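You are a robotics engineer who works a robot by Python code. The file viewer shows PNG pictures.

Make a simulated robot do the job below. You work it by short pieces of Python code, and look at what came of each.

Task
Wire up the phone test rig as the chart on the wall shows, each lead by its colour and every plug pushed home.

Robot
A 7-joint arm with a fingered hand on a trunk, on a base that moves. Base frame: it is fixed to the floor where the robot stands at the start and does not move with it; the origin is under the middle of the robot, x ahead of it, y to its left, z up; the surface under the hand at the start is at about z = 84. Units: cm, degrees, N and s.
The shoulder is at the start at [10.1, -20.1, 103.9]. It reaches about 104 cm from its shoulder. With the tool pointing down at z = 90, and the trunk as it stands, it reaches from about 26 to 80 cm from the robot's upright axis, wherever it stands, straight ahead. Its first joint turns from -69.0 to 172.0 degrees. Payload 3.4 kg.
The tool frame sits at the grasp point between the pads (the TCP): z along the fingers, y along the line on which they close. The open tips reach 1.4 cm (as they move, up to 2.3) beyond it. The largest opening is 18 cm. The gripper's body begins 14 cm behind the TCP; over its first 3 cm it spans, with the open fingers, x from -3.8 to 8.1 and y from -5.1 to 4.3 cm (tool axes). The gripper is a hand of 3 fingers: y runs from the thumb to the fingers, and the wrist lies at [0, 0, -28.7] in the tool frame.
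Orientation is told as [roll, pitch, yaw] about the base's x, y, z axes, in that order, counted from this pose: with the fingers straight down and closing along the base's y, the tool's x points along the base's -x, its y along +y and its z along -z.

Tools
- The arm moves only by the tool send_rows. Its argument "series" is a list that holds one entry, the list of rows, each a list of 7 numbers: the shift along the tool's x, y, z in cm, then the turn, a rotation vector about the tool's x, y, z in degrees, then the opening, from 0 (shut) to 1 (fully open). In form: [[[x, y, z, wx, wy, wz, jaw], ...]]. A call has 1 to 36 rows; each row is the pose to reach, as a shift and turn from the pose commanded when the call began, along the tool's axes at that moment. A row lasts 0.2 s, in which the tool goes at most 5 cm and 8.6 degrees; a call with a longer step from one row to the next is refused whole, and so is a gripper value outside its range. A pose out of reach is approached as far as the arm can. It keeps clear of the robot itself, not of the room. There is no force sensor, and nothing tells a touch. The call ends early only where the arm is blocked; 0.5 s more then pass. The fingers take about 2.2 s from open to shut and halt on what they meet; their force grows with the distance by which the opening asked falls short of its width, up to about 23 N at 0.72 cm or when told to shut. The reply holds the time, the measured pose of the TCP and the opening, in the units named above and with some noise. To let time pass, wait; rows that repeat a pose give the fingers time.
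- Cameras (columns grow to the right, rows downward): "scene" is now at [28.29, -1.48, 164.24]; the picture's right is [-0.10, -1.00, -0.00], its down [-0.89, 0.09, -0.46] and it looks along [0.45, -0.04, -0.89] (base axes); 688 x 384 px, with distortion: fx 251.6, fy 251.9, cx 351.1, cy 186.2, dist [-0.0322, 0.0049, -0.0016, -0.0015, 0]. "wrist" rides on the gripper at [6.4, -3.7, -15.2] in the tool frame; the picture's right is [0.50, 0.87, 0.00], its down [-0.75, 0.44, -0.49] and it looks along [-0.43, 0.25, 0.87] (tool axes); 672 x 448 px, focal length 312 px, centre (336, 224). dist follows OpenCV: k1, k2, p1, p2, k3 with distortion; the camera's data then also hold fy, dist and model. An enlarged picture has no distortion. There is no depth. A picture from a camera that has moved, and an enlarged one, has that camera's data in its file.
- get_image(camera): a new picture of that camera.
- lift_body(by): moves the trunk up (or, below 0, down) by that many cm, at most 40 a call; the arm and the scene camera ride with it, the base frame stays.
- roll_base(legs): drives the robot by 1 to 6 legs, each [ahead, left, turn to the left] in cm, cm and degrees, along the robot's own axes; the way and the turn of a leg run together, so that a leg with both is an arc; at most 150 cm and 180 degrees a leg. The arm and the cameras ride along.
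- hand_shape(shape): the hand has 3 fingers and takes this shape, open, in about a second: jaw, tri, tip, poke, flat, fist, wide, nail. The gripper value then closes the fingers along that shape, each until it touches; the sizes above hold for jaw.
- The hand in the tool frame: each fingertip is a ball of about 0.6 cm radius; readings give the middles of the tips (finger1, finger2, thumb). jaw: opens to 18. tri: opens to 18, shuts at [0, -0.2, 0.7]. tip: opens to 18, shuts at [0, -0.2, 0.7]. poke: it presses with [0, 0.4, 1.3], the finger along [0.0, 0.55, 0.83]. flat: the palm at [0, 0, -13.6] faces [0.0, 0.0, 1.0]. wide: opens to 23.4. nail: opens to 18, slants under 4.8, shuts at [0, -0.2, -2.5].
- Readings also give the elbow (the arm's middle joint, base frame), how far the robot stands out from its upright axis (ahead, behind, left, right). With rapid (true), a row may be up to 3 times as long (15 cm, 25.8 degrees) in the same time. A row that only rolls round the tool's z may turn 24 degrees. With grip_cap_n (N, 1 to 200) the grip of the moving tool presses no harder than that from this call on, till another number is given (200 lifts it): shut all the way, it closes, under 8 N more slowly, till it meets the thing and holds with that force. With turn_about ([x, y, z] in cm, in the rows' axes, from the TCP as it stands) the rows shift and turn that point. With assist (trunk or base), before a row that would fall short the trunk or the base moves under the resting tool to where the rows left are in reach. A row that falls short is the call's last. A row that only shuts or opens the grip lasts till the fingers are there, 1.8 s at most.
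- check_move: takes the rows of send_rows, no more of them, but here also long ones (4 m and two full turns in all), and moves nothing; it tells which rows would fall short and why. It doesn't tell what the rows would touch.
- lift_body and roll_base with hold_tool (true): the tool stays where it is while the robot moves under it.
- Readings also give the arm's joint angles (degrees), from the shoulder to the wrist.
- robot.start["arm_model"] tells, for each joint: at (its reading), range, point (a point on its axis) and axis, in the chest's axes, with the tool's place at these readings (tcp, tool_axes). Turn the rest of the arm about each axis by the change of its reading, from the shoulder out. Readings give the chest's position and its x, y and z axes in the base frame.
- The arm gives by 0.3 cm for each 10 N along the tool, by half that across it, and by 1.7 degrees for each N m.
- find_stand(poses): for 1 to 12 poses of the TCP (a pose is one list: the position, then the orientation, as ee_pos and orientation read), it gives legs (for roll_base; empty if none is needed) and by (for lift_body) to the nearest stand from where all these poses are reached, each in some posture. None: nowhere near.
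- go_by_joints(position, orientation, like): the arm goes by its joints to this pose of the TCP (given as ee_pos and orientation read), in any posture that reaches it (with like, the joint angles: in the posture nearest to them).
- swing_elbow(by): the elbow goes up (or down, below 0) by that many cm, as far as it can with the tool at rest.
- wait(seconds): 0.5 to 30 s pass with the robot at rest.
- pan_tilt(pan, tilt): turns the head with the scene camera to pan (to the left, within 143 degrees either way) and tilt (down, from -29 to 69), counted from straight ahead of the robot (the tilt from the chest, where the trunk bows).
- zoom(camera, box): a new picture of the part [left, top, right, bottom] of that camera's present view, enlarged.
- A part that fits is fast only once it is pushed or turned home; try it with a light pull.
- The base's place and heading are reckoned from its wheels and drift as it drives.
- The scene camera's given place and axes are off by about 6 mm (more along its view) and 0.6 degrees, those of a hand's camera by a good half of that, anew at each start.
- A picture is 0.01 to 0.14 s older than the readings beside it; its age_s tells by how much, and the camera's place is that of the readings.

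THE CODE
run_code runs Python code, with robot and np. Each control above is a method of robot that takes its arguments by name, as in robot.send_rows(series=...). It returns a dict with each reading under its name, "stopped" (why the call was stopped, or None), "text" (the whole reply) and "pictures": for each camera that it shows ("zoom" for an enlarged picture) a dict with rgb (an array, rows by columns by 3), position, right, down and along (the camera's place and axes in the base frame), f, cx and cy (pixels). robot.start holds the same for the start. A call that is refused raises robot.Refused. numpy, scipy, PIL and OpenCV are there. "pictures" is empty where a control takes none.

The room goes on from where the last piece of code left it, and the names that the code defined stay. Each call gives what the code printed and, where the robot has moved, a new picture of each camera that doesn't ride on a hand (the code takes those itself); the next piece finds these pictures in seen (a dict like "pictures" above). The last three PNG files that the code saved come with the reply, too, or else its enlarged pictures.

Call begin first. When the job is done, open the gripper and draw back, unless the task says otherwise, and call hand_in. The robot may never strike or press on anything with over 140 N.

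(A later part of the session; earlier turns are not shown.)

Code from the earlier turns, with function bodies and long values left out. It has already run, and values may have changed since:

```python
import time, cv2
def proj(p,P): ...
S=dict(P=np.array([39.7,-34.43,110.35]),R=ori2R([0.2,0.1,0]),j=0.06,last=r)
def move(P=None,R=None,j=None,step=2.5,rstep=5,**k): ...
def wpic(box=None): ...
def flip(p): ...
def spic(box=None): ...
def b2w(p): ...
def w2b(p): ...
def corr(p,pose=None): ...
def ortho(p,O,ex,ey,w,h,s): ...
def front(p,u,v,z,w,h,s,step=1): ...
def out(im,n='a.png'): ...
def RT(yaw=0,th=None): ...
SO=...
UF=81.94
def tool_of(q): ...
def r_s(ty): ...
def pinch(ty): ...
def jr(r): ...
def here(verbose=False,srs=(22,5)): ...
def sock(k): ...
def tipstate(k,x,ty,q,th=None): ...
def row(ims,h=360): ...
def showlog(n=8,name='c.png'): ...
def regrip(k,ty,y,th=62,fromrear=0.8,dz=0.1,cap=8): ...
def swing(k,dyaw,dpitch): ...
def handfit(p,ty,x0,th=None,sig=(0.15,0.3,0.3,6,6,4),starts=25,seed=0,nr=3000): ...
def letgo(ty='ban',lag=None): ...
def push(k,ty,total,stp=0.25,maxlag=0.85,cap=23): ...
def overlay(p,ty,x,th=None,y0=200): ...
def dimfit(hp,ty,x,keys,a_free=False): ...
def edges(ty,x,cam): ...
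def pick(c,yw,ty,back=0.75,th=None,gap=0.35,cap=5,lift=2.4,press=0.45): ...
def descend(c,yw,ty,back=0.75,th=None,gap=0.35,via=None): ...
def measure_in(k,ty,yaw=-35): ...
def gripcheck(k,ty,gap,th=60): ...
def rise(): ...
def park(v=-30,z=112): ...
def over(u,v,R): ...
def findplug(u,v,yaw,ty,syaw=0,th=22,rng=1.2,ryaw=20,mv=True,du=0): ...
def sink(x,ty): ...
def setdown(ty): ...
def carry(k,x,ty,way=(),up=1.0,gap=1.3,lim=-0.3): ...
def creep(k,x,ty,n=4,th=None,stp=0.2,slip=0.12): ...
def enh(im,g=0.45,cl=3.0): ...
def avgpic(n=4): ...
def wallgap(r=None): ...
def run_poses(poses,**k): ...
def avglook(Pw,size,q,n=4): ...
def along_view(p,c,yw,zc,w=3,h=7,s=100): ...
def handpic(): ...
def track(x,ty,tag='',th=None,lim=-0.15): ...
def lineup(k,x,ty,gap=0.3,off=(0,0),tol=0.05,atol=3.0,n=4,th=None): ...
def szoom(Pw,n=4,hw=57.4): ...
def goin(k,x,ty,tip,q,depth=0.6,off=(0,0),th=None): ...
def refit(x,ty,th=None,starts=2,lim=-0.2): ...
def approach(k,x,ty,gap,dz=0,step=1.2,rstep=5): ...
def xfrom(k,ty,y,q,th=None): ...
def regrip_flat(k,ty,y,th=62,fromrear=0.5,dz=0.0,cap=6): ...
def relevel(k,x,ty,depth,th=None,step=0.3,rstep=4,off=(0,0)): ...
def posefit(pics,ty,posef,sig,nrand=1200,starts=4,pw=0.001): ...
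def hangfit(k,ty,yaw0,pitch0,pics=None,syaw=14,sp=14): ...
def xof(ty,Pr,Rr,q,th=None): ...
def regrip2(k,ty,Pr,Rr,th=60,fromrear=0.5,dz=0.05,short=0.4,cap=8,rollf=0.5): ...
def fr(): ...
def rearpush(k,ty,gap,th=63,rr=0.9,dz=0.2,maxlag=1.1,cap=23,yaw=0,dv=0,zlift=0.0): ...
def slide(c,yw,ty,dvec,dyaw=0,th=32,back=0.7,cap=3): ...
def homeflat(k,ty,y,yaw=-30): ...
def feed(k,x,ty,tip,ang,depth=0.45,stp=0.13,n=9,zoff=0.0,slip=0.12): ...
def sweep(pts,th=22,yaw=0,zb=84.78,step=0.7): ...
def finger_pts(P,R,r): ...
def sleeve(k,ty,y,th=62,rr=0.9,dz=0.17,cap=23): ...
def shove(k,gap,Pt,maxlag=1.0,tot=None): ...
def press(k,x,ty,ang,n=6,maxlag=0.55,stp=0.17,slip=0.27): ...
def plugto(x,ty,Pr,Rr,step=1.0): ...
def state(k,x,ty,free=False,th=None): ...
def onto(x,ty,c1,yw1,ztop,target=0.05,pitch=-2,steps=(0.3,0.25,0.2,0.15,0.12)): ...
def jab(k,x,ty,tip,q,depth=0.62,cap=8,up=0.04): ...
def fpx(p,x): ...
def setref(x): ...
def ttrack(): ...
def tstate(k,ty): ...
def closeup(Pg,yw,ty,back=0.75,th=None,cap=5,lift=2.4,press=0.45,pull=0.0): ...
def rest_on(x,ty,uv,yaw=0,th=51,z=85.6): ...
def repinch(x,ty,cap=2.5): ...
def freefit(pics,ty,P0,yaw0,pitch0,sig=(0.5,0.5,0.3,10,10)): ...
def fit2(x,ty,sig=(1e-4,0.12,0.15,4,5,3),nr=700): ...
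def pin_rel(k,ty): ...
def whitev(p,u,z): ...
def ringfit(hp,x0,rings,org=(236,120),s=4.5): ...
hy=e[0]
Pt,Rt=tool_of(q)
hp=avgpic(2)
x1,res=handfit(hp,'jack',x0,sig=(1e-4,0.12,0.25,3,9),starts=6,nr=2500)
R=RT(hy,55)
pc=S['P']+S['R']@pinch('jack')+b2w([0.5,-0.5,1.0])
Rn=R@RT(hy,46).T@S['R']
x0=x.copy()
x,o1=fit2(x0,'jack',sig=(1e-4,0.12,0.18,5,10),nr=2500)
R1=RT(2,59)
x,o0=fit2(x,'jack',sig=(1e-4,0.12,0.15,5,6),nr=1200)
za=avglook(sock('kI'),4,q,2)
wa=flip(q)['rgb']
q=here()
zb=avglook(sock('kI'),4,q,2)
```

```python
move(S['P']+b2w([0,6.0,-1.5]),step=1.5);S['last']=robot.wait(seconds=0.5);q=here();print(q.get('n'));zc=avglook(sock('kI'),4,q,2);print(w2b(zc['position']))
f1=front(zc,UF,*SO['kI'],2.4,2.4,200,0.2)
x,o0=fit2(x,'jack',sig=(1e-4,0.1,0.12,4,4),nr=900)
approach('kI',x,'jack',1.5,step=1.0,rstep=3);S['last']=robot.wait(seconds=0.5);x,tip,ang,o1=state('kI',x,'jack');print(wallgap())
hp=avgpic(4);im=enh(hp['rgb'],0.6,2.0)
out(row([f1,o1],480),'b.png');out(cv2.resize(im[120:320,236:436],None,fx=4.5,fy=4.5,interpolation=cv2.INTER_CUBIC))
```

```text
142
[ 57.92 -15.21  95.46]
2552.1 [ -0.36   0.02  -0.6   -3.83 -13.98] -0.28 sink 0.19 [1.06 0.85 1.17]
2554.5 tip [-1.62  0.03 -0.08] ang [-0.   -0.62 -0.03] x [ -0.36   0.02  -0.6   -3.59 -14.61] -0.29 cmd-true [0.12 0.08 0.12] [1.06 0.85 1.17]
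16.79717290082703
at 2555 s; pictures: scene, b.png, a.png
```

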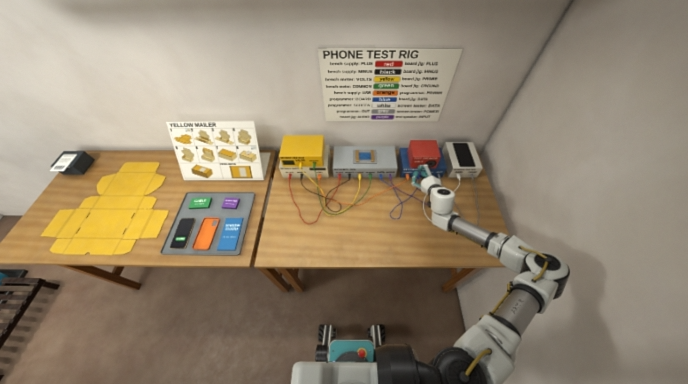

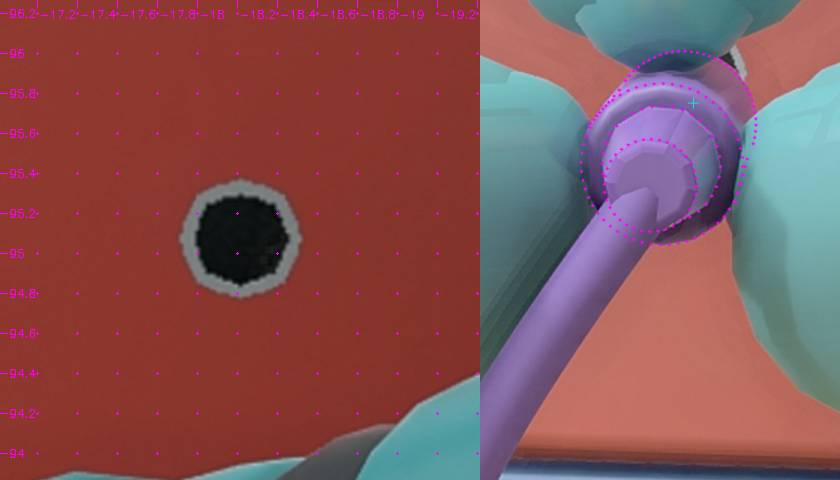

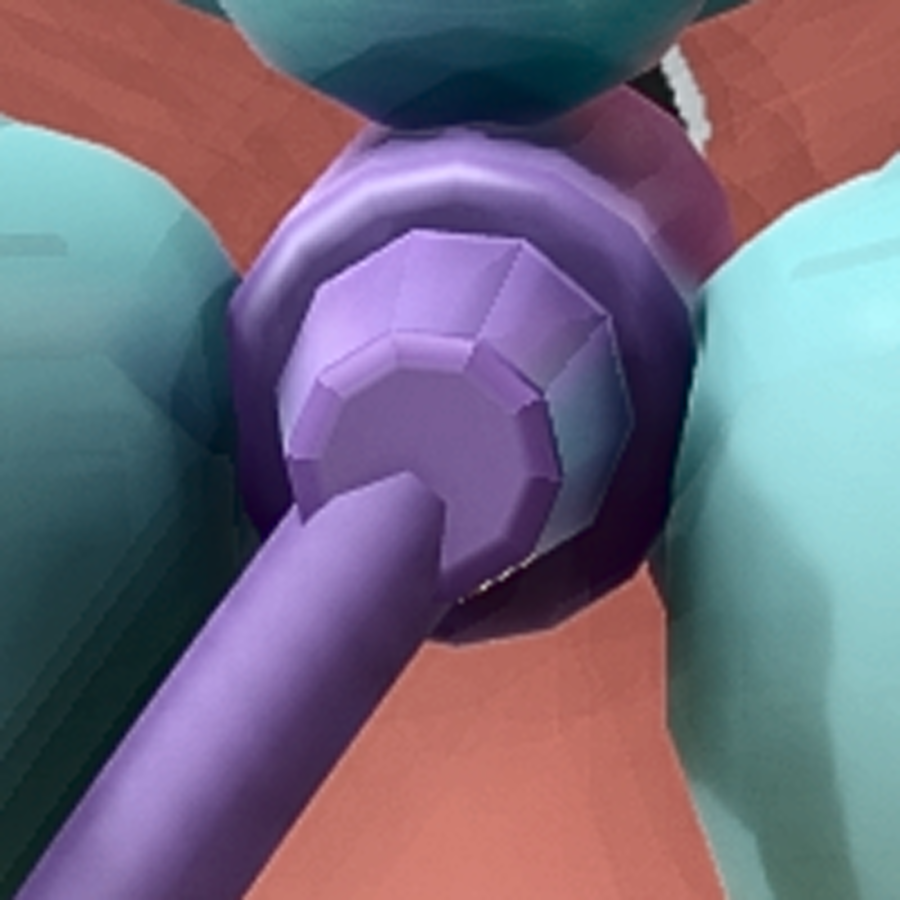

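```python
rings=[(0,0.355,[(413,228),(524,238),(610,315),(635,425),(594,524),(317,288),(276,392)]),(-0.96,0.26,[(394,330),(478,338),(545,395),(562,478),(530,558),(318,378),(286,455)]),
 (0.08,0.4925,[(228,310),(236,430),(460,646),(555,628),(645,565),(695,330)]),(2.52,0.4925,[(625,88),(685,125),(720,185),(733,245)])]
xr=ringfit(hp,x,rings);q=here();print(x,tipstate('kI',x,'jack',q),tipstate('kI',xr,'jack',q))
ims=[]
for g_ in (0.7,0.35,0.18):
    move(S['P']+b2w([-g_-tip[0],*(-tip[1:]*0.85)]),step=0.4);x,tip,ang,o1=state('kI',x,'jack');ims.append(o1)
out(row(ims,500))
```

```text
[ -0.34   0.01  -0.6   -3.81 -14.18   0.    -0.    -0.01  -0.01] sd [0.13 0.   0.05 0.18 0.19] rms 1.28
[ -0.36   0.02  -0.6   -3.59 -14.61] (array([-1.62,  0.03, -0.08]), array([-0.  , -0.62, -0.03])) (array([-1.59,  0.01, -0.05]), array([-0.21, -0.19,  0.03]))
2555.5 tip [-0.72  0.09 -0.04] ang [ 0.17 -0.52 -0.04] x [ -0.36   0.02  -0.6   -3.47 -14.53] -0.29 cmd-true [0.14 0.   0.16] [1.06 0.85 1.17]
2556.1 tip [-0.31 -0.11 -0.02] ang [-0.26 -2.09  0.02] x [ -0.36   0.    -0.54  -3.85 -16.1 ] -0.26 cmd-true [0.09 0.08 0.12] [1.06 0.85 1.17]
2556.6 tip [-0.21 -0.    0.07] ang [ 0.4  -1.93 -0.11] x [ -0.36  -0.    -0.53  -3.18 -15.93] -0.26 cmd-true [0.12 0.11 0.06] [1.06 0.85 1.17]
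at 2557 s; pictures: scene, a.png
```

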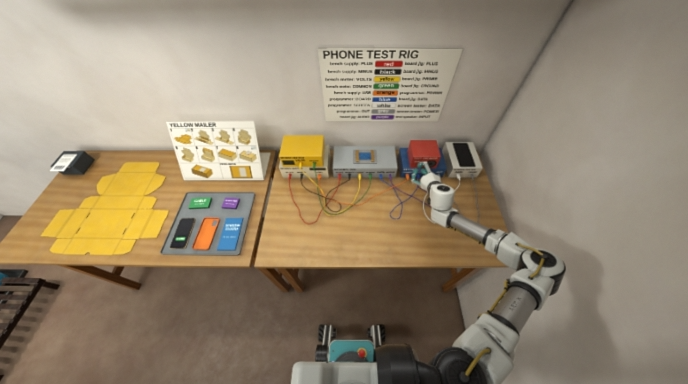

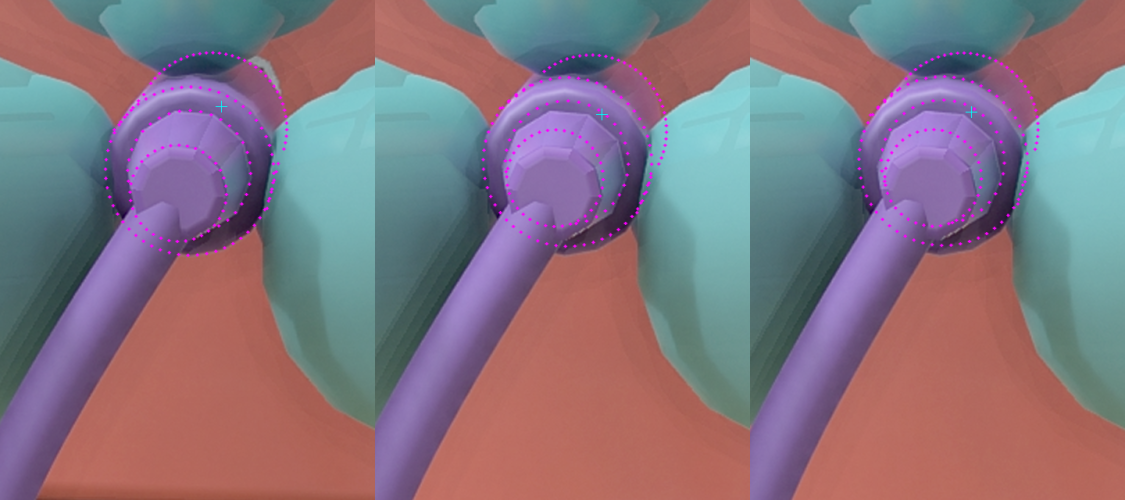

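```python
xg=np.array([-0.35,0.015,-0.6,-3.7,-14.35]);REF=avgpic(3)
def shiftof(hp,box):
    x0_,y0_,x1_,y1_=box;g=lambda p:cv2.GaussianBlur(cv2.cvtColor(p['rgb'],cv2.COLOR_RGB2GRAY).astype(np.float32)**0.6,(0,0),1.0)
    T=g(REF)[y0_:y1_,x0_:x1_];I=g(hp)[y0_-30:y1_+30,x0_-30:x1_+30];m=cv2.matchTemplate(I,T,cv2.TM_CCOEFF_NORMED);_,mx,_,l=cv2.minMaxLoc(m);return (l[0]-30,l[1]-30,round(mx,2))
def st2(k='kI',ty='jack'):
    hp=handpic();q=here();tip,ang=tipstate(k,xg,ty,q);a=shiftof(hp,(303,190,364,228));b=shiftof(hp,(300,150,372,182))
    print(S['last']['clock'],'tip',tip,'ang',ang[:2],'end',a,'base',b,'lag',w2b(S['P']-tool_of(q)[0]),fr());return tip,ang,a,b,overlay(hp,ty,xg,y0=150)
tip,ang,a,b,o=st2();ims=[o]
for i in range(7):
    ok=np.abs(tip[1:]).max()<0.055
    move(S['P']+b2w([0.14 if ok else 0.02,*np.clip(-tip[1:]*0.7,-.1,.1)]));tip,ang,a,b,o=st2();ims.append(o)
    if tip[0]>0.25 or max(abs(a[0]),abs(a[1]))>3: break
out(row(ims[:1]+ims[-2:],560))
```

```text
2556.6 tip [-0.18 -0.02  0.12] ang [-0.09 -0.36] end (0, 0, 1.0) base (0, 0, 1.0) lag [0.12 0.11 0.06] [1.06 0.85 1.17]
2557.1 tip [-0.06  0.08  0.03] ang [-0.09 -0.34] end (0, 0, 1.0) base (0, 0, 1.0) lag [0.02 0.02 0.07] [1.06 0.85 1.17]
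2557.7 tip [-0.03  0.03  0.01] ang [-0.1  -0.36] end (0, -1, 0.97) base (0, 0, 1.0) lag [0.01 0.02 0.07] [1.06 0.85 1.17]
2558.2 tip [ 0.04 -0.04 -0.01] ang [-0.12 -0.36] end (0, 1, 1.0) base (0, 0, 1.0) lag [0.08 0.06 0.08] [1.06 0.85 1.17]
2558.7 tip [ 0.13 -0.04 -0.02] ang [-0.11 -0.34] end (0, 3, 0.99) base (0, 1, 0.98) lag [0.13 0.09 0.09] [1.06 0.85 1.17]
2559.2 tip [ 0.19  0.03 -0.03] ang [-0.08 -0.36] end (-3, 4, 0.99) base (-1, 1, 0.97) lag [0.21 0.05 0.12] [1.06 0.85 1.17]
at 2559 s; pictures: scene, a.png
```

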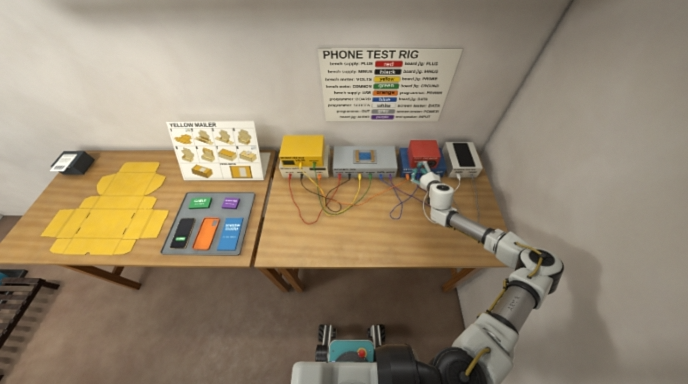

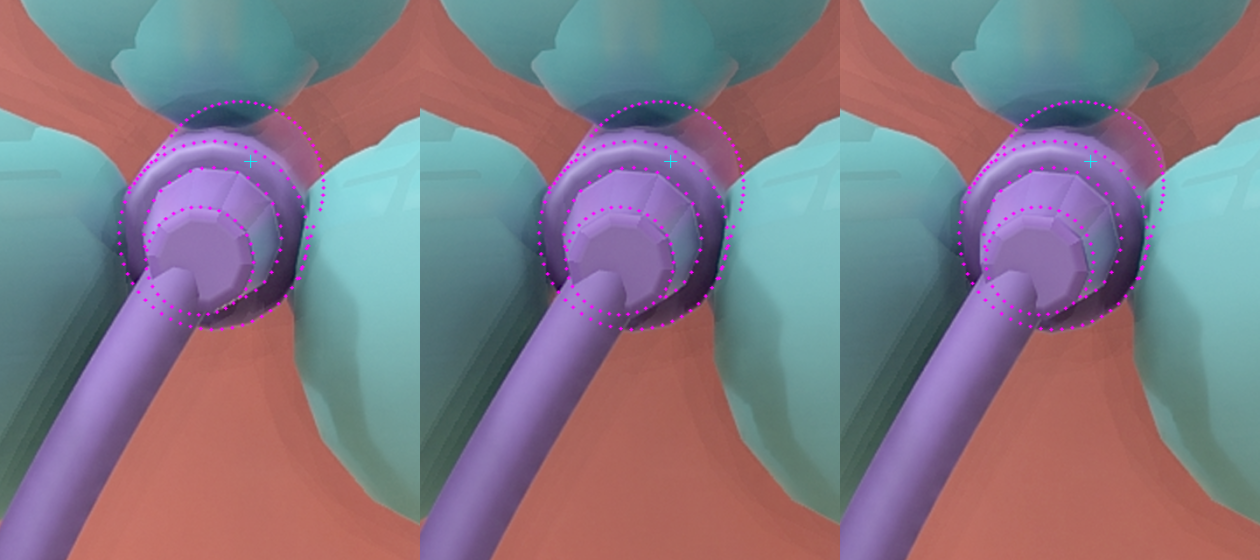

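```python
ims=[];tg=np.array([-0.02,0.04])
for i in range(7):
    move(S['P']+b2w([0.16,*np.clip((tg-tip[1:])*0.5,-.06,.06)]),grip_cap_n=5);tip,ang,a,b,o=st2();ims.append(o)
    lg=w2b(S['P']-tool_of(here())[0])[0]
    if tip[0]>0.85 or max(abs(a[0]),abs(a[1]))>16 or lg>0.45: break
out(row(ims[:1]+ims[-2:],560))
p=spic();c_=proj(p,sock('kI'));z=spic([c_[0]-16,c_[1]-8,c_[0]+16,c_[1]+12]);out(z['rgb'],'b.png')
```

```text
2559.9 tip [0.34 0.04 0.04] ang [-0.1  -0.35] end (-1, 2, 0.96) base (1, 2, 0.96) lag [0.22 0.02 0.08] [1.09 0.74 1.08]
2560.8 tip [ 0.48 -0.05  0.03] ang [-0.08 -0.35] end (4, 5, 0.99) base (2, 4, 0.94) lag [0.24 0.07 0.09] [0.87 0.59 1.08]
2561.6 tip [0.62 0.06 0.06] ang [-0.1  -0.34] end (-1, 1, 0.94) base (0, 3, 0.9) lag [ 0.26 -0.02  0.07] [1.04 0.71 1.08]
2562.1 tip [0.72 0.06 0.07] ang [-0.09 -0.35] end (-1, 1, 0.98) base (1, 2, 0.89) lag [ 0.32 -0.06  0.05] [0.99 0.71 1.08]
2562.5 tip [ 0.8  -0.    0.08] ang [-0.06 -0.36] end (1, 2, 0.99) base (1, 3, 0.92) lag [ 0.4  -0.04  0.03] [0.99 0.66 1.08]
2563.0 tip [ 0.9  -0.03  0.03] ang [-0.07 -0.38] end (4, 10, 0.99) base (2, 8, 0.93) lag [ 0.45 -0.02  0.05] [1.04 0.66 1.08]
at 2563 s; pictures: scene, a.png, b.png
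```

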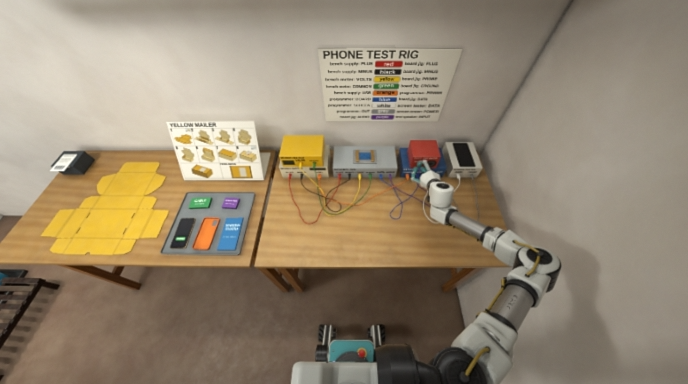

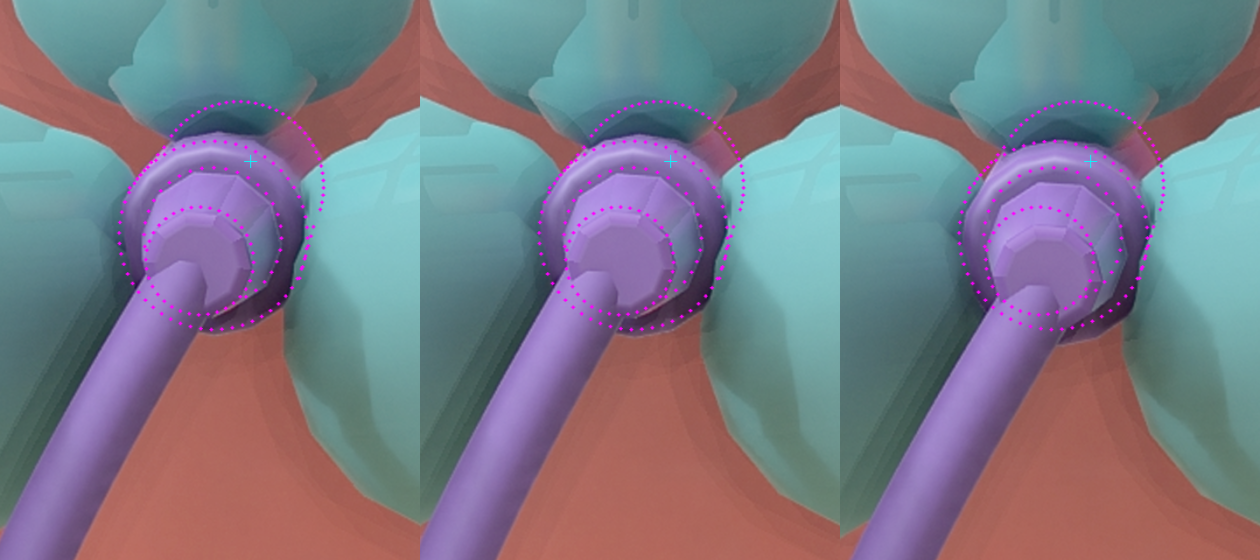

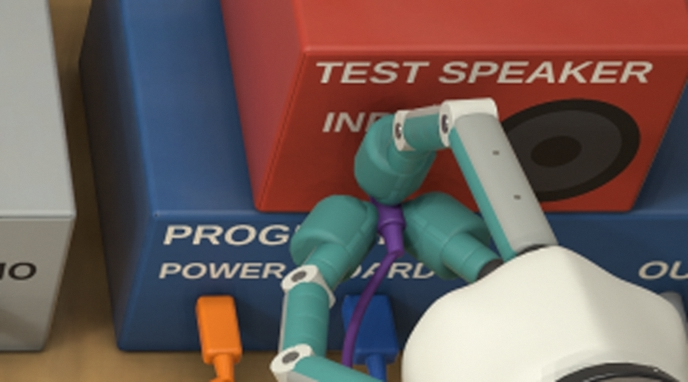

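```python
ims=[];tg=np.array([-0.0,0.08]);z0=z['rgb'].copy()
for i in range(8):
    move(S['P']+b2w([0.15,*np.clip((tg-tip[1:])*0.5,-.05,.05)]),grip_cap_n=8);tip,ang,a,b,o=st2();ims.append(o)
    lg=w2b(S['P']-tool_of(here())[0])[0]
    if tip[0]>1.55 or max(abs(a[0]),abs(a[1]))>24 or lg>0.75: break
out(row(ims[:1]+ims[-2:],560))
z=spic([c_[0]-16,c_[1]-8,c_[0]+16,c_[1]+12]);out(np.hstack([z0,z['rgb']]),'b.png')
```

```text
2563.4 tip [ 1.02 -0.05  0.05] ang [-0.06 -0.34] end (4, 14, 0.97) base (2, 12, 0.92) lag [0.49 0.02 0.06] [1.04 0.59 1.08]
2564.2 tip [ 1.24 -0.06  0.13] ang [-0.07 -0.39] end (4, 30, 0.94) base (1, 27, 0.93) lag [ 0.41  0.05 -0.01] [1.04 0.49 1.03]
at 2564 s; pictures: scene, a.png, b.png
```

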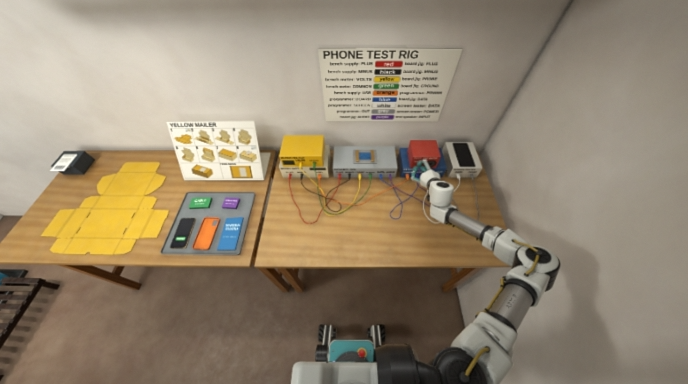

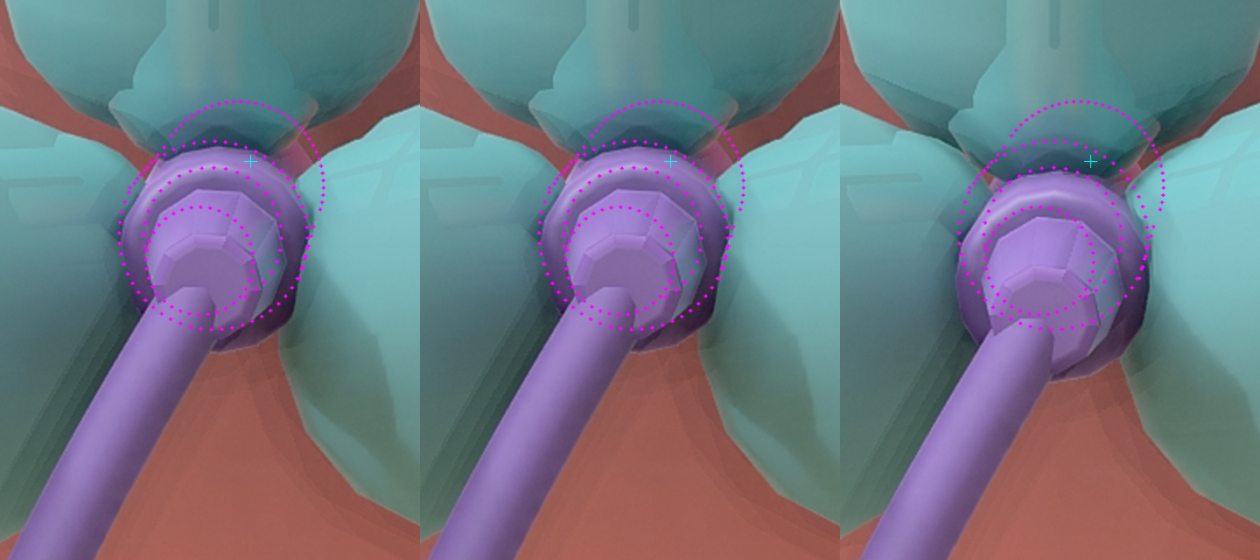

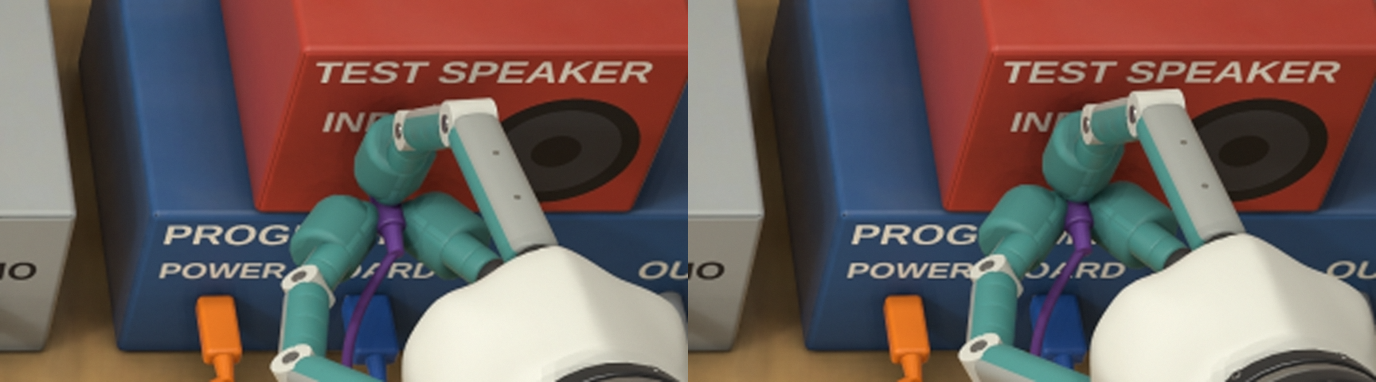

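```python
move(S['P']-b2w([0.3,0,0.03]),step=0.4);move(j=jr(r_s('jack')+0.4));handpic();move(S['P']+b2w([-0.3,0,1.5]),step=0.5);handpic();move(S['P']+b2w([-1,0,3]),step=1.2)
y,os_=measure_in('kI','jack',yaw=-30);out(row(os_,440));showlog(4);print(S['ok'],wallgap())
```

```text
in socket: gap,yaw,pitch [0.44 0.09 1.73] -0.485
True 17.687228781945727
at 2575 s; pictures: scene, a.png, c.png
```

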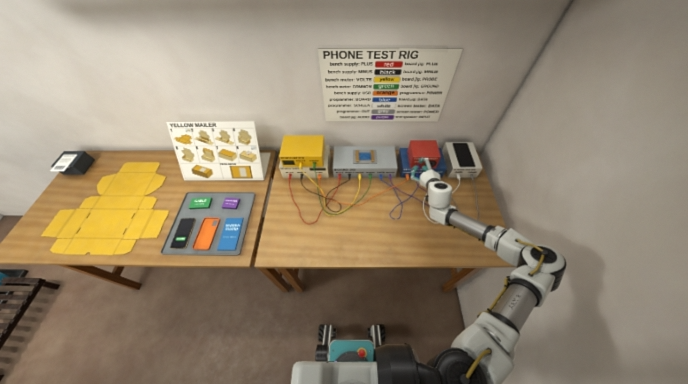

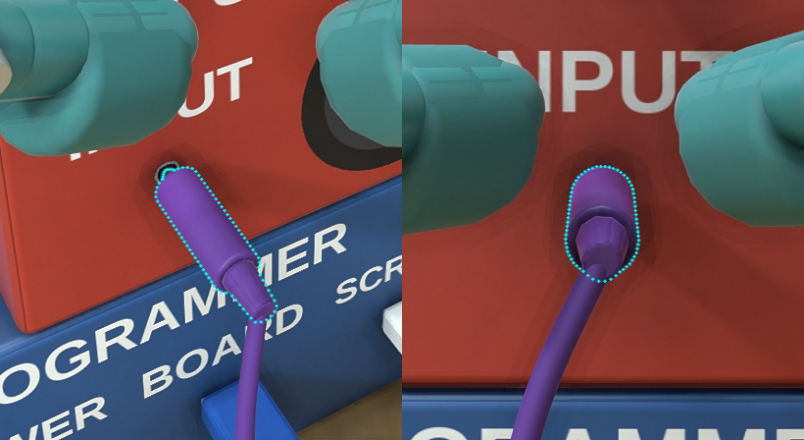

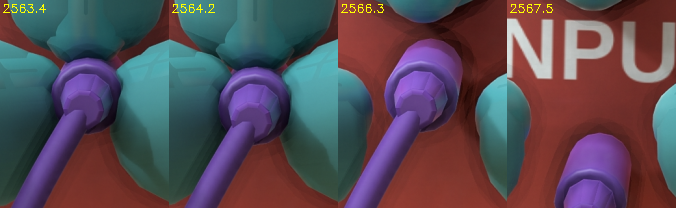

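```python
P_,R_,q=regrip('kI','jack',y,th=65,fromrear=0.1,dz=0.15,cap=6)
swing('kI',y[1],y[2]*0.7);print(pin_rel('kI','jack'),fr());showlog(4);out(handpic()['rgb'])
```

```text
regrip [-0.01 -0.04  0.02] [[0.93, 0.48, 0.68], [-0.83, 0.48, 0.69], [0.05, -0.9, 0.7]] 0.76
(array([-3.25, -0.04, -0.44]), array([0.17, 0.14, 0.2 ])) [1.05 0.96 0.9 ]
at 2583 s; pictures: scene, c.png, a.png
```

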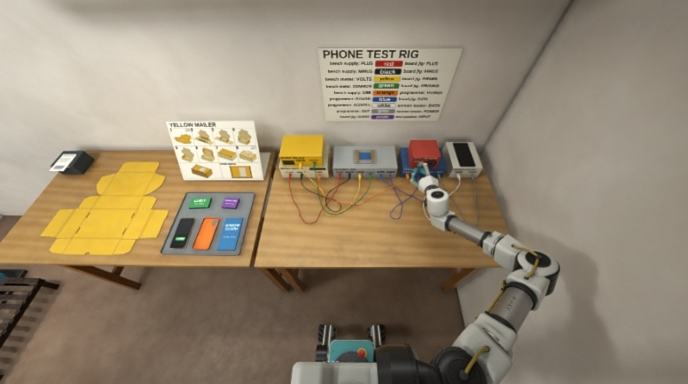

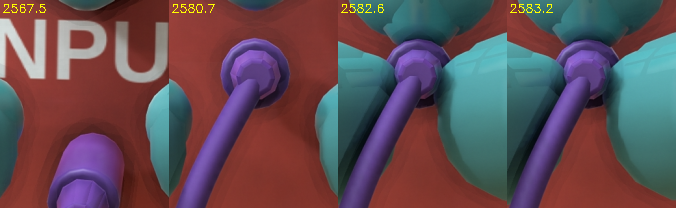

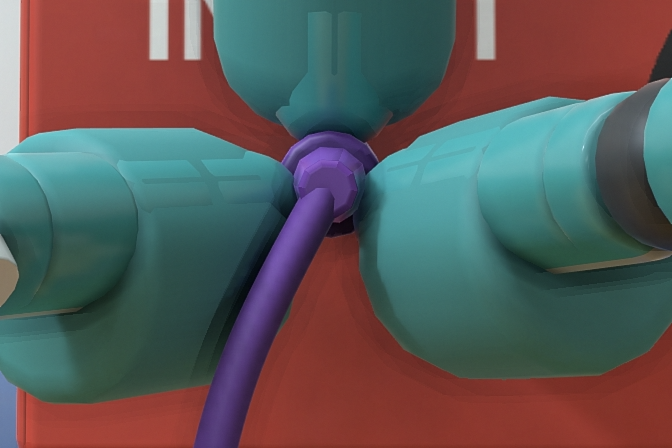

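```python
move(S['P']+b2w([0.05,0,0.03]))
d_,lag=push('kI','jack',0.5,stp=0.2,maxlag=0.7,cap=18);print(pin_rel('kI','jack'),fr());showlog(9)
z=spic([c_[0]-16,c_[1]-8,c_[0]+16,c_[1]+12]);out(np.hstack([z0,z['rgb']]),'b.png')
```

```text
push adv,lag [(0.02, 0.18), (0.17, 0.23), (0.34, 0.26), (0.67, 0.13), (0.8, 0.2), (0.93, 0.27), (1.0, 0.4)] side [-0.    0.25] [[1.03, 0.44, 0.58], [-0.26, 0.21, 0.42], [0.0, -0.78, 0.62]]
(array([-2.29, -0.11, -0.06]), array([ 0.66,  0.21, -0.15])) [1.12 0.33 0.78]
at 2590 s; pictures: scene, c.png, b.png
```

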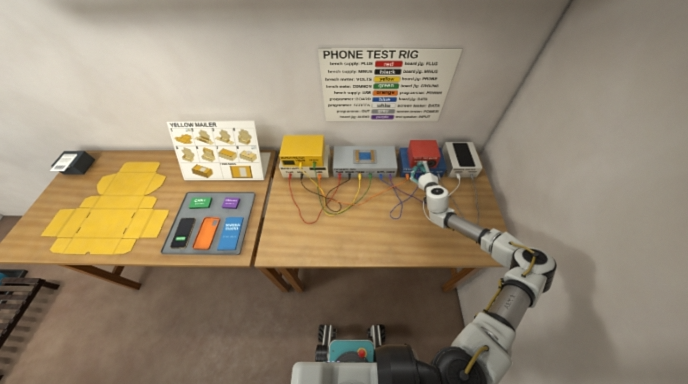

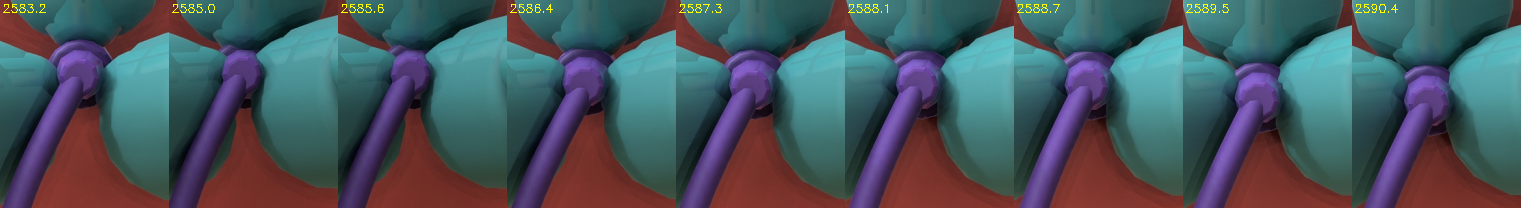

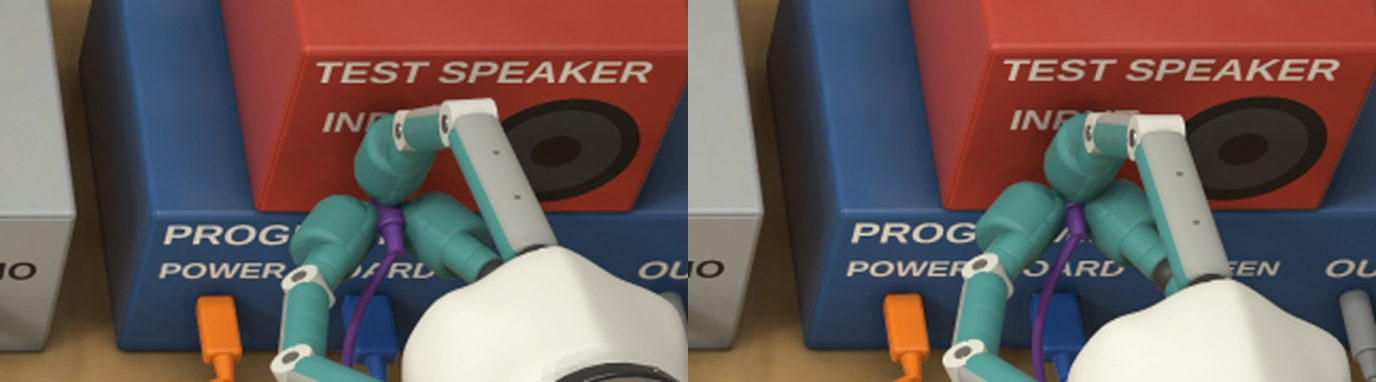

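```python
letgo('jack',lag+np.array([0.15,0,0]))
y,os_=measure_in('kI','jack',yaw=-30);out(row(os_,440));print(S['ok'],wallgap())
```

```text
in socket: gap,yaw,pitch [0.01 0.01 1.72] -0.483
True 17.697172900827027
at 2601 s; pictures: scene, a.png
```

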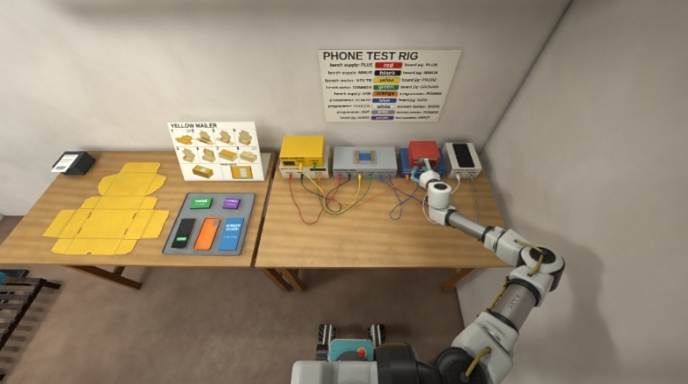

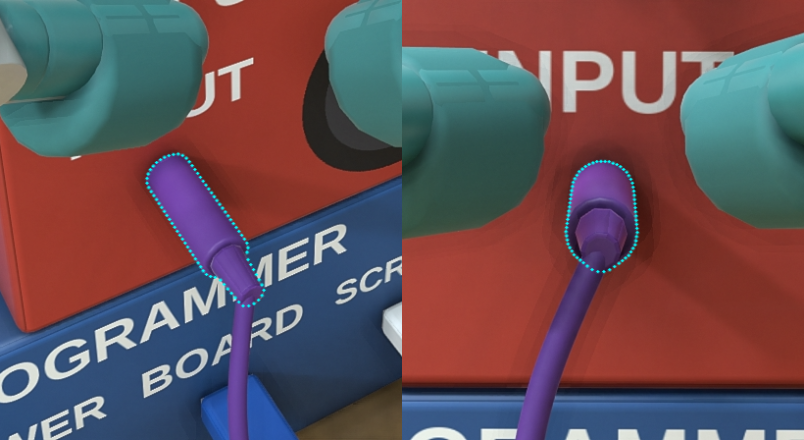

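```python
def sideview(k,yaw=-80,th=15,u=78.0,dz=8.5,dv=0,size=4.5):
    v,z=SO[k];R=RT(yaw,th);P=b2w([u,v+dv,z+dz])
    move(P,R,j=jr(3.0),step=2.5,rstep=7);S['last']=robot.wait(seconds=0.5);q=here();zz=avglook(sock(k)-b2w([1.2,0,0]),size,q,3)
    print(k,S['ok'],q.get('n'),'cam',w2b(zz['position']),wallgap());return zz
move(b2w([72,-18,104]),RT(0,45),step=2.5,rstep=6);move(b2w([73,-18,106]),RT(-45,20),step=2.5,rstep=7)
R=RT(-85,12);P=b2w([79,-19,107.5])
p=spic();c_=proj(p,sock('kI'));z=spic([c_[0]-60,c_[1]-35,c_[0]+60,c_[1]+35]);out(z['rgb'],'b.png')
```

```text
at 2605 s; pictures: scene, b.png
```

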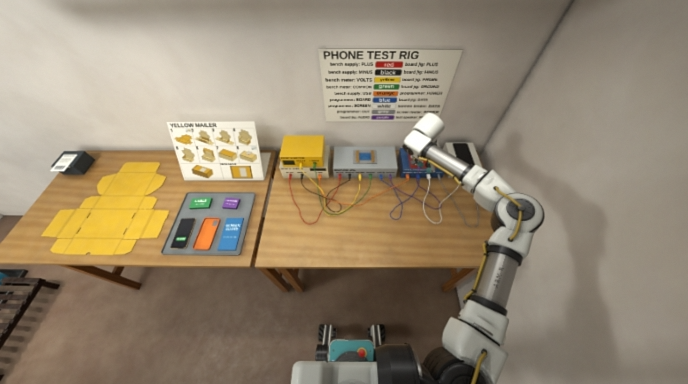

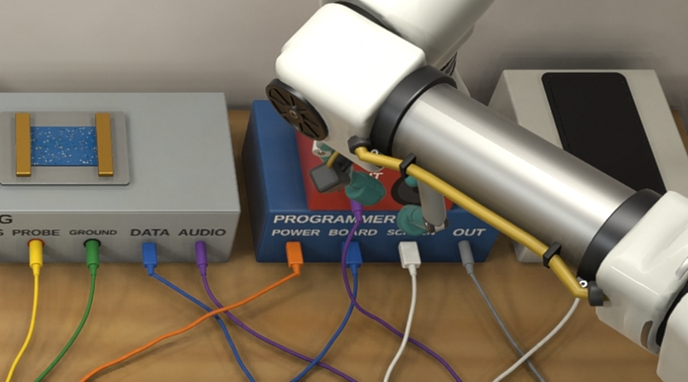

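```python
print({k:np.round(v,1).tolist() for k,v in SO.items()})
move(b2w([75,-18,106]),RT(-88,8),j=jr(4.5),step=2.5,rstep=7);print(S['ok']);move(b2w([77.5,-17,105.5]),RT(-88,8),step=1.5);S['last']=robot.wait(seconds=0.5);print(S['ok'],w2b(np.array(S['last']['ee_pos'])),wallgap())
q=here(verbose=True);print(q.get('n'),w2b(q['position']));out(q['rgb'],'b.png')
def strip(k,q,n=3):
    zz=avglook(sock(k)-b2w([1.6,0,0]),5,q,n);v,z=SO[k];im=ortho(zz,b2w([UF-1.7,v,z]),b2w([0,-1,0]),b2w([-1,0,0]),2.8,5.2,90).copy()
    for uu,col in ((UF,(255,0,255)),(UF-2.6,(0,255,255)),(UF-3.6,(0,255,255))):
        y_=int(round(im.shape[0]/2-(uu-(UF-1.7))*90));cv2.line(im,(0,y_),(45,y_),col,1);cv2.line(im,(im.shape[1]-45,y_),(im.shape[1],y_),col,1)
    cv2.putText(im,k,(4,16),0,0.6,(255,255,0),2);return im,zz
out(np.hstack([strip(k,q)[0] for k in ('jD','jA','pP','kI','pB','pS')]))
```

```text
{'sP': [45.3, 87.1], 'sM': [39.3, 87.1], 'sU': [30.3, 87.1], 'mV': [38.3, 96.1], 'mC': [31.8, 96.1], 'jP': [20.1, 87.1], 'jM': [15.1, 87.1], 'jR': [9.9, 87.1], 'jG': [4.6, 87.1], 'jD': [-0.7, 87.1], 'jA': [-5.5, 87.1], 'pP': [-14.2, 87.1], 'pB': [-19.5, 87.0], 'pS': [-24.9, 87.0], 'pO': [-30.2, 87.0], 'kI': [-18.2, 95.1], 'tD': [-40.2, 87.0], 'tP': [-47.2, 87.0]}
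True
STOPPED None ['out of reach, approached as far as the arm can: row 1 (row 1: the arm is stretched; short by 1.3 cm and 0.0 degrees)']
False [ 75.02 -17.89 105.87] 37.39717290082703
locate n 9 / 9 med 0.095 dx [ 0.05 -0.12  0.07  0.29  0.17 -0.16]
9 [ 74.58  -8.58 119.72]
at 2608 s; pictures: scene, b.png, a.png
```

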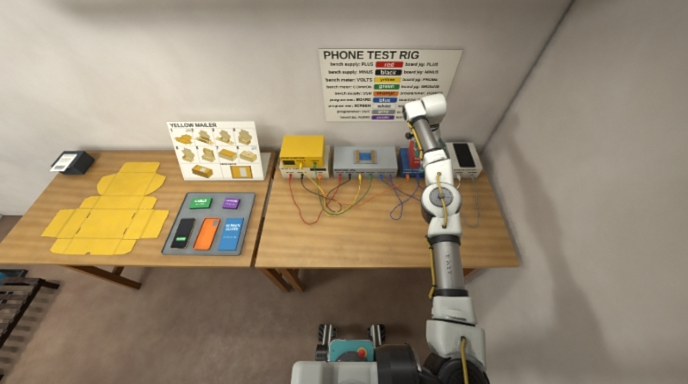

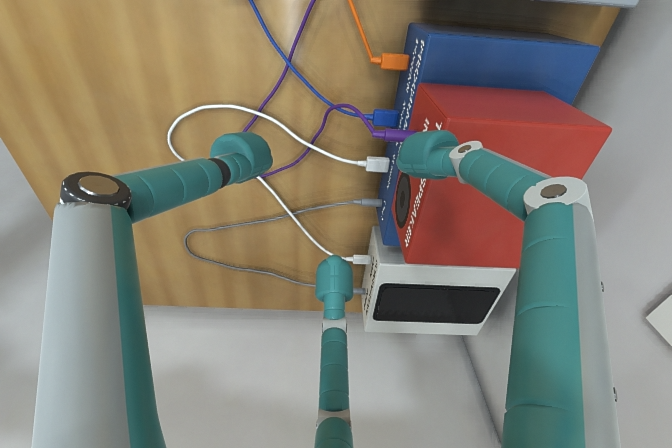

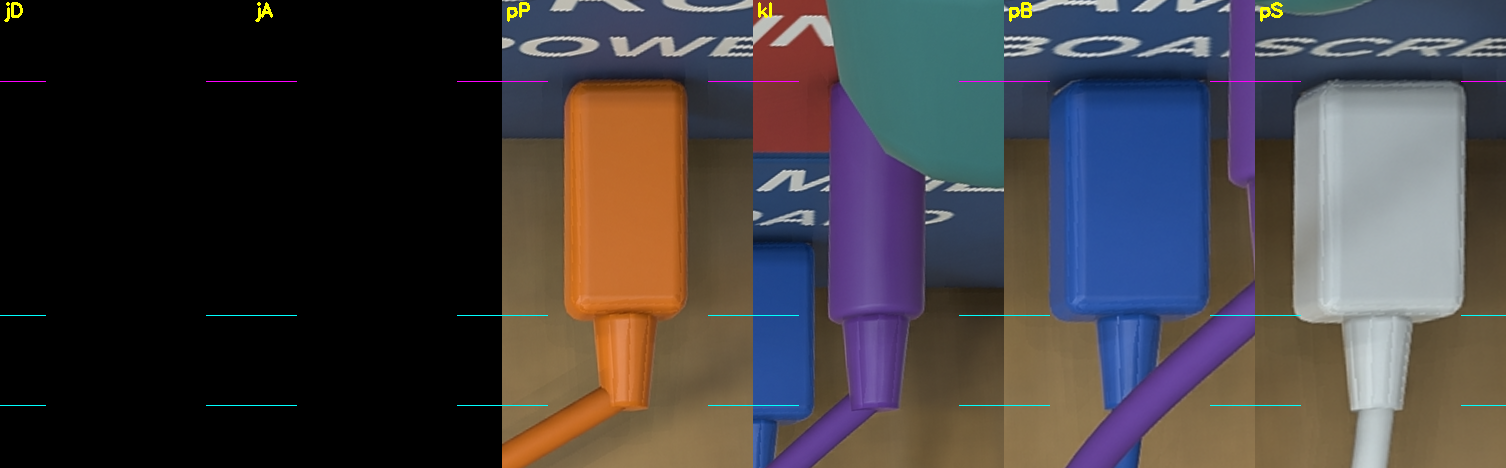

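```python
def scan(u,v,z,ks,yaw=-88,th=8):
    move(b2w([u,v,z]),RT(yaw,th),j=jr(3.0),step=2.5,rstep=7);S['last']=robot.wait(seconds=0.5);q=here();print(S['ok'],q.get('n'),w2b(q['position']),round(wallgap(),1))
    return [strip(k,q)[0] for k in ks],q
A1,q=scan(73,-22,104.5,('kI',))
A2,q=scan(72,-30,103,('pS','pO'))
A3,q=scan(69,-40,100,('tD','tP'))
out(np.hstack(A1+A2+A3))
```

```text
True 40 [ 72.46 -12.72 118.3 ] 33.7
True 23 [ 71.26 -20.73 117.08] 25.7
True 29 [ 68.29 -30.89 113.88] 15.7
at 2614 s; pictures: scene, a.png
```

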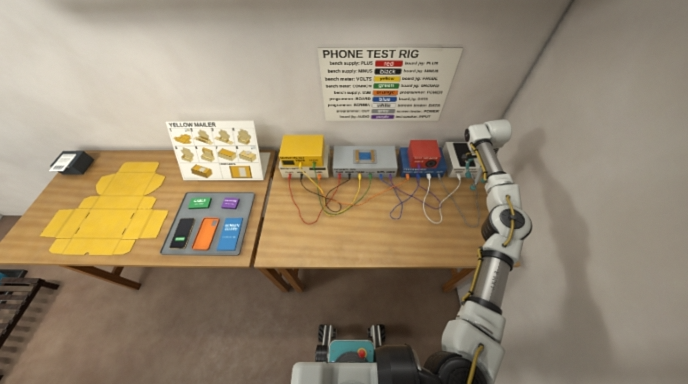

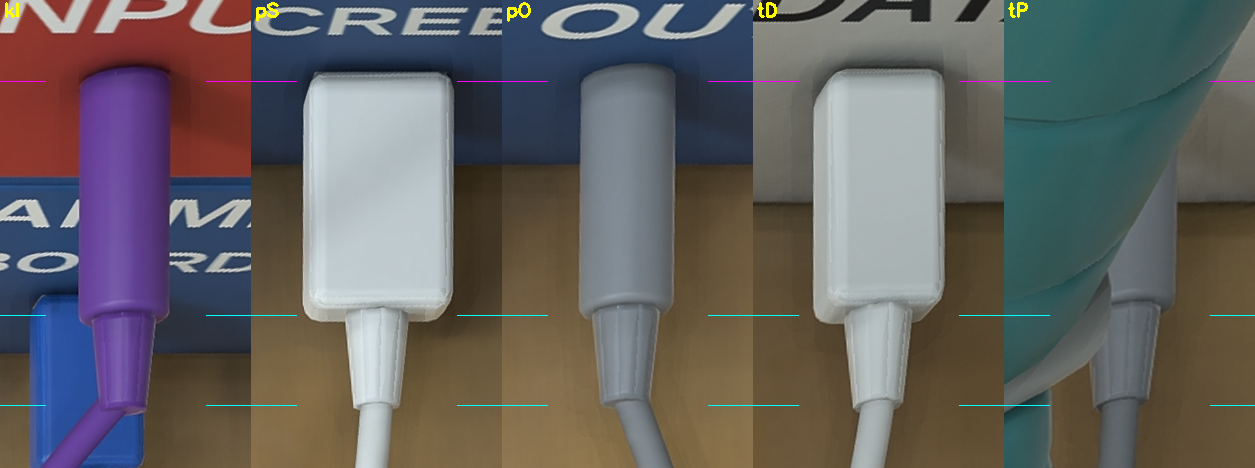

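```python
move(b2w([70,-28,104]),step=3)
A1,q=scan(73,-8,103,('jA','jD'))
A2,q=scan(73,2.5,103,('jG','jR'))
A3,q=scan(72,13,103,('jM','jP'))
out(np.hstack(A1+A2+A3))
```

```text
True 33 [ 72.52   1.29 116.89] 39.9
locate: few 2
True None [ 72.47  11.83 116.97] 47.4
True 37 [ 71.55  22.46 117.  ] 48.8
at 2624 s; pictures: scene, a.png
```

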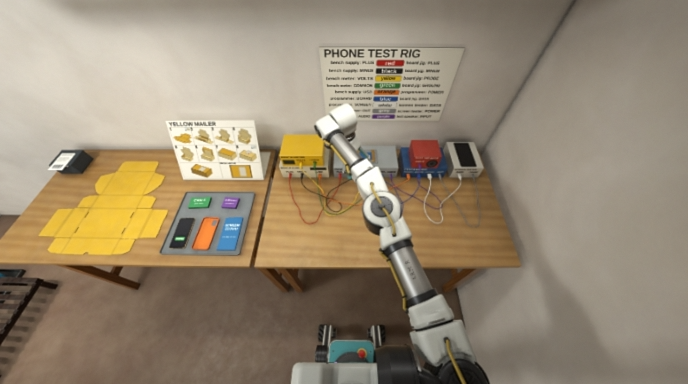

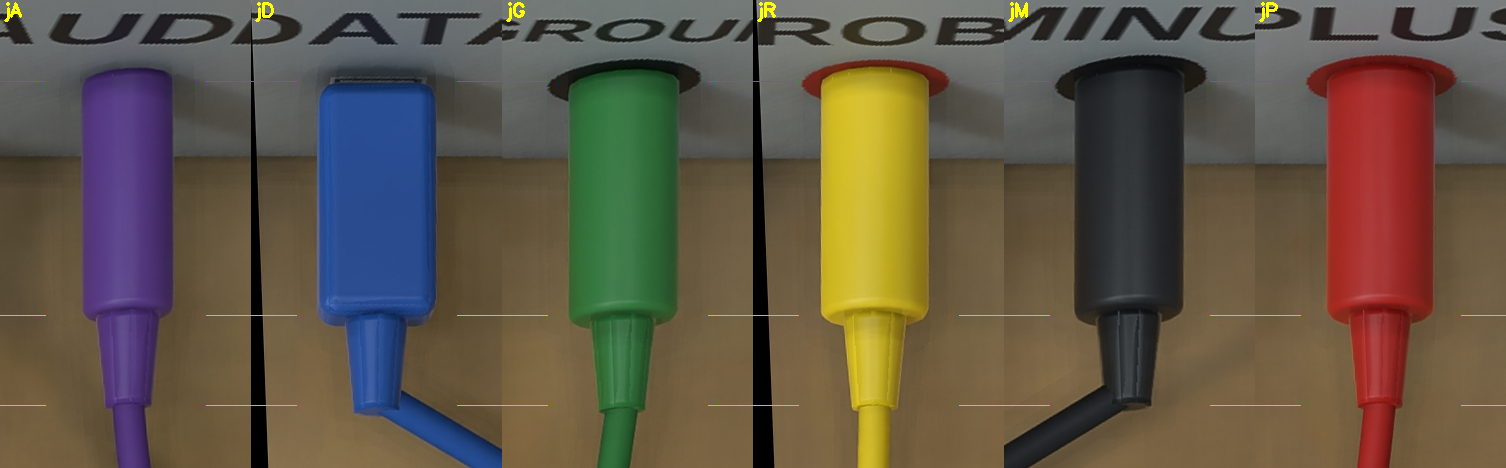

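```python
move(b2w([67,14,106]),RT(-30,12),step=2.5,rstep=7);move(b2w([68,24,107]),RT(0,14),step=2.5,rstep=7);print(S['ok'])
A1,q=scan(69,29,106,('sU','mC'),yaw=10,th=12)
A2,q=scan(66,36,106,('sM','mV','sP'),yaw=15,th=12)
out(np.hstack(A1+A2));out(flip(q)['rgb'],'b.png')
```

```text
True
True 87 [ 58.46  26.95 119.35] 49.5
True 79 [ 55.68  32.84 119.26] 49.0
at 2632 s; pictures: scene, a.png, b.png
```

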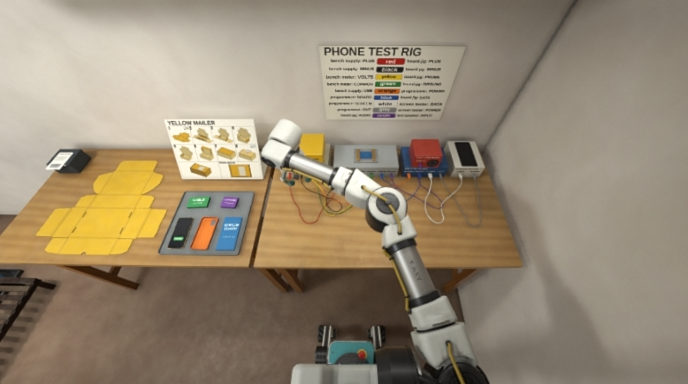

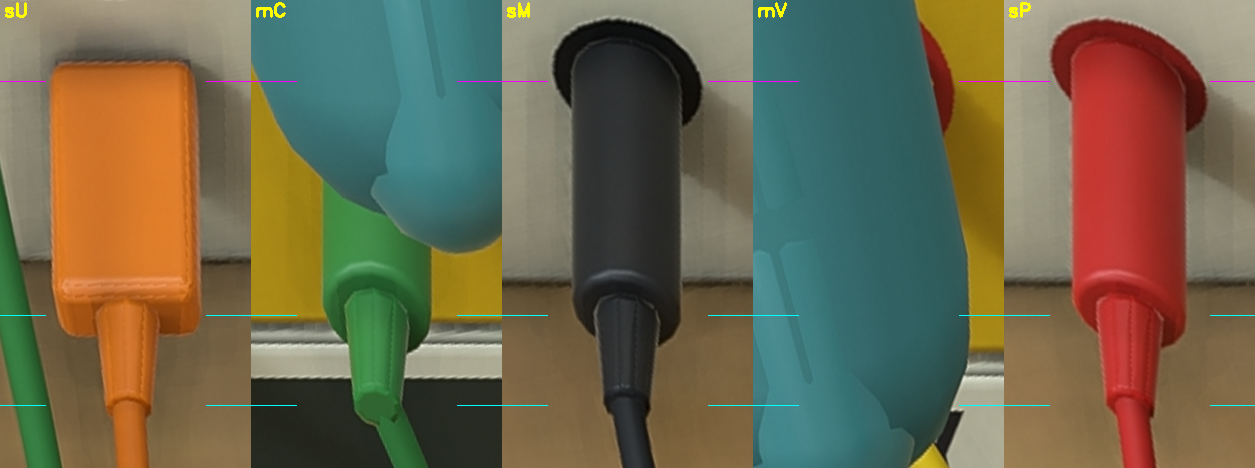

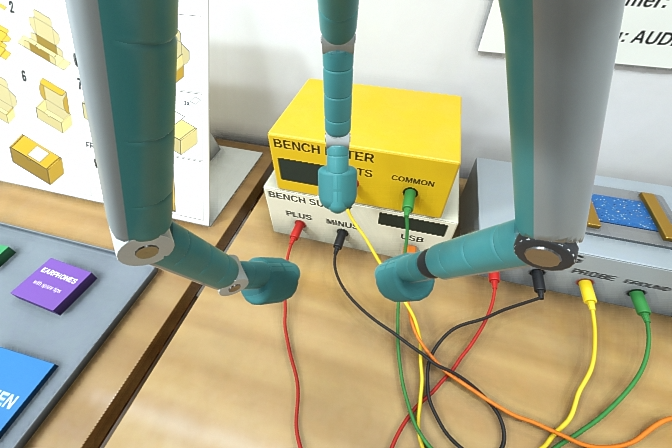

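```python
A1=[strip('mC',q)[0]]
A2,q=scan(69,28,107,('mV','sU'),yaw=0,th=12)
A3,q=scan(69,23,107,('mC','sU','mV'),yaw=0,th=12)
out(np.hstack(A1+A2+A3))
```

```text
True 90 [ 58.42  27.67 120.32] 49.5
True 91 [ 58.4   22.62 120.38] 49.4
at 2637 s; pictures: scene, a.png
```

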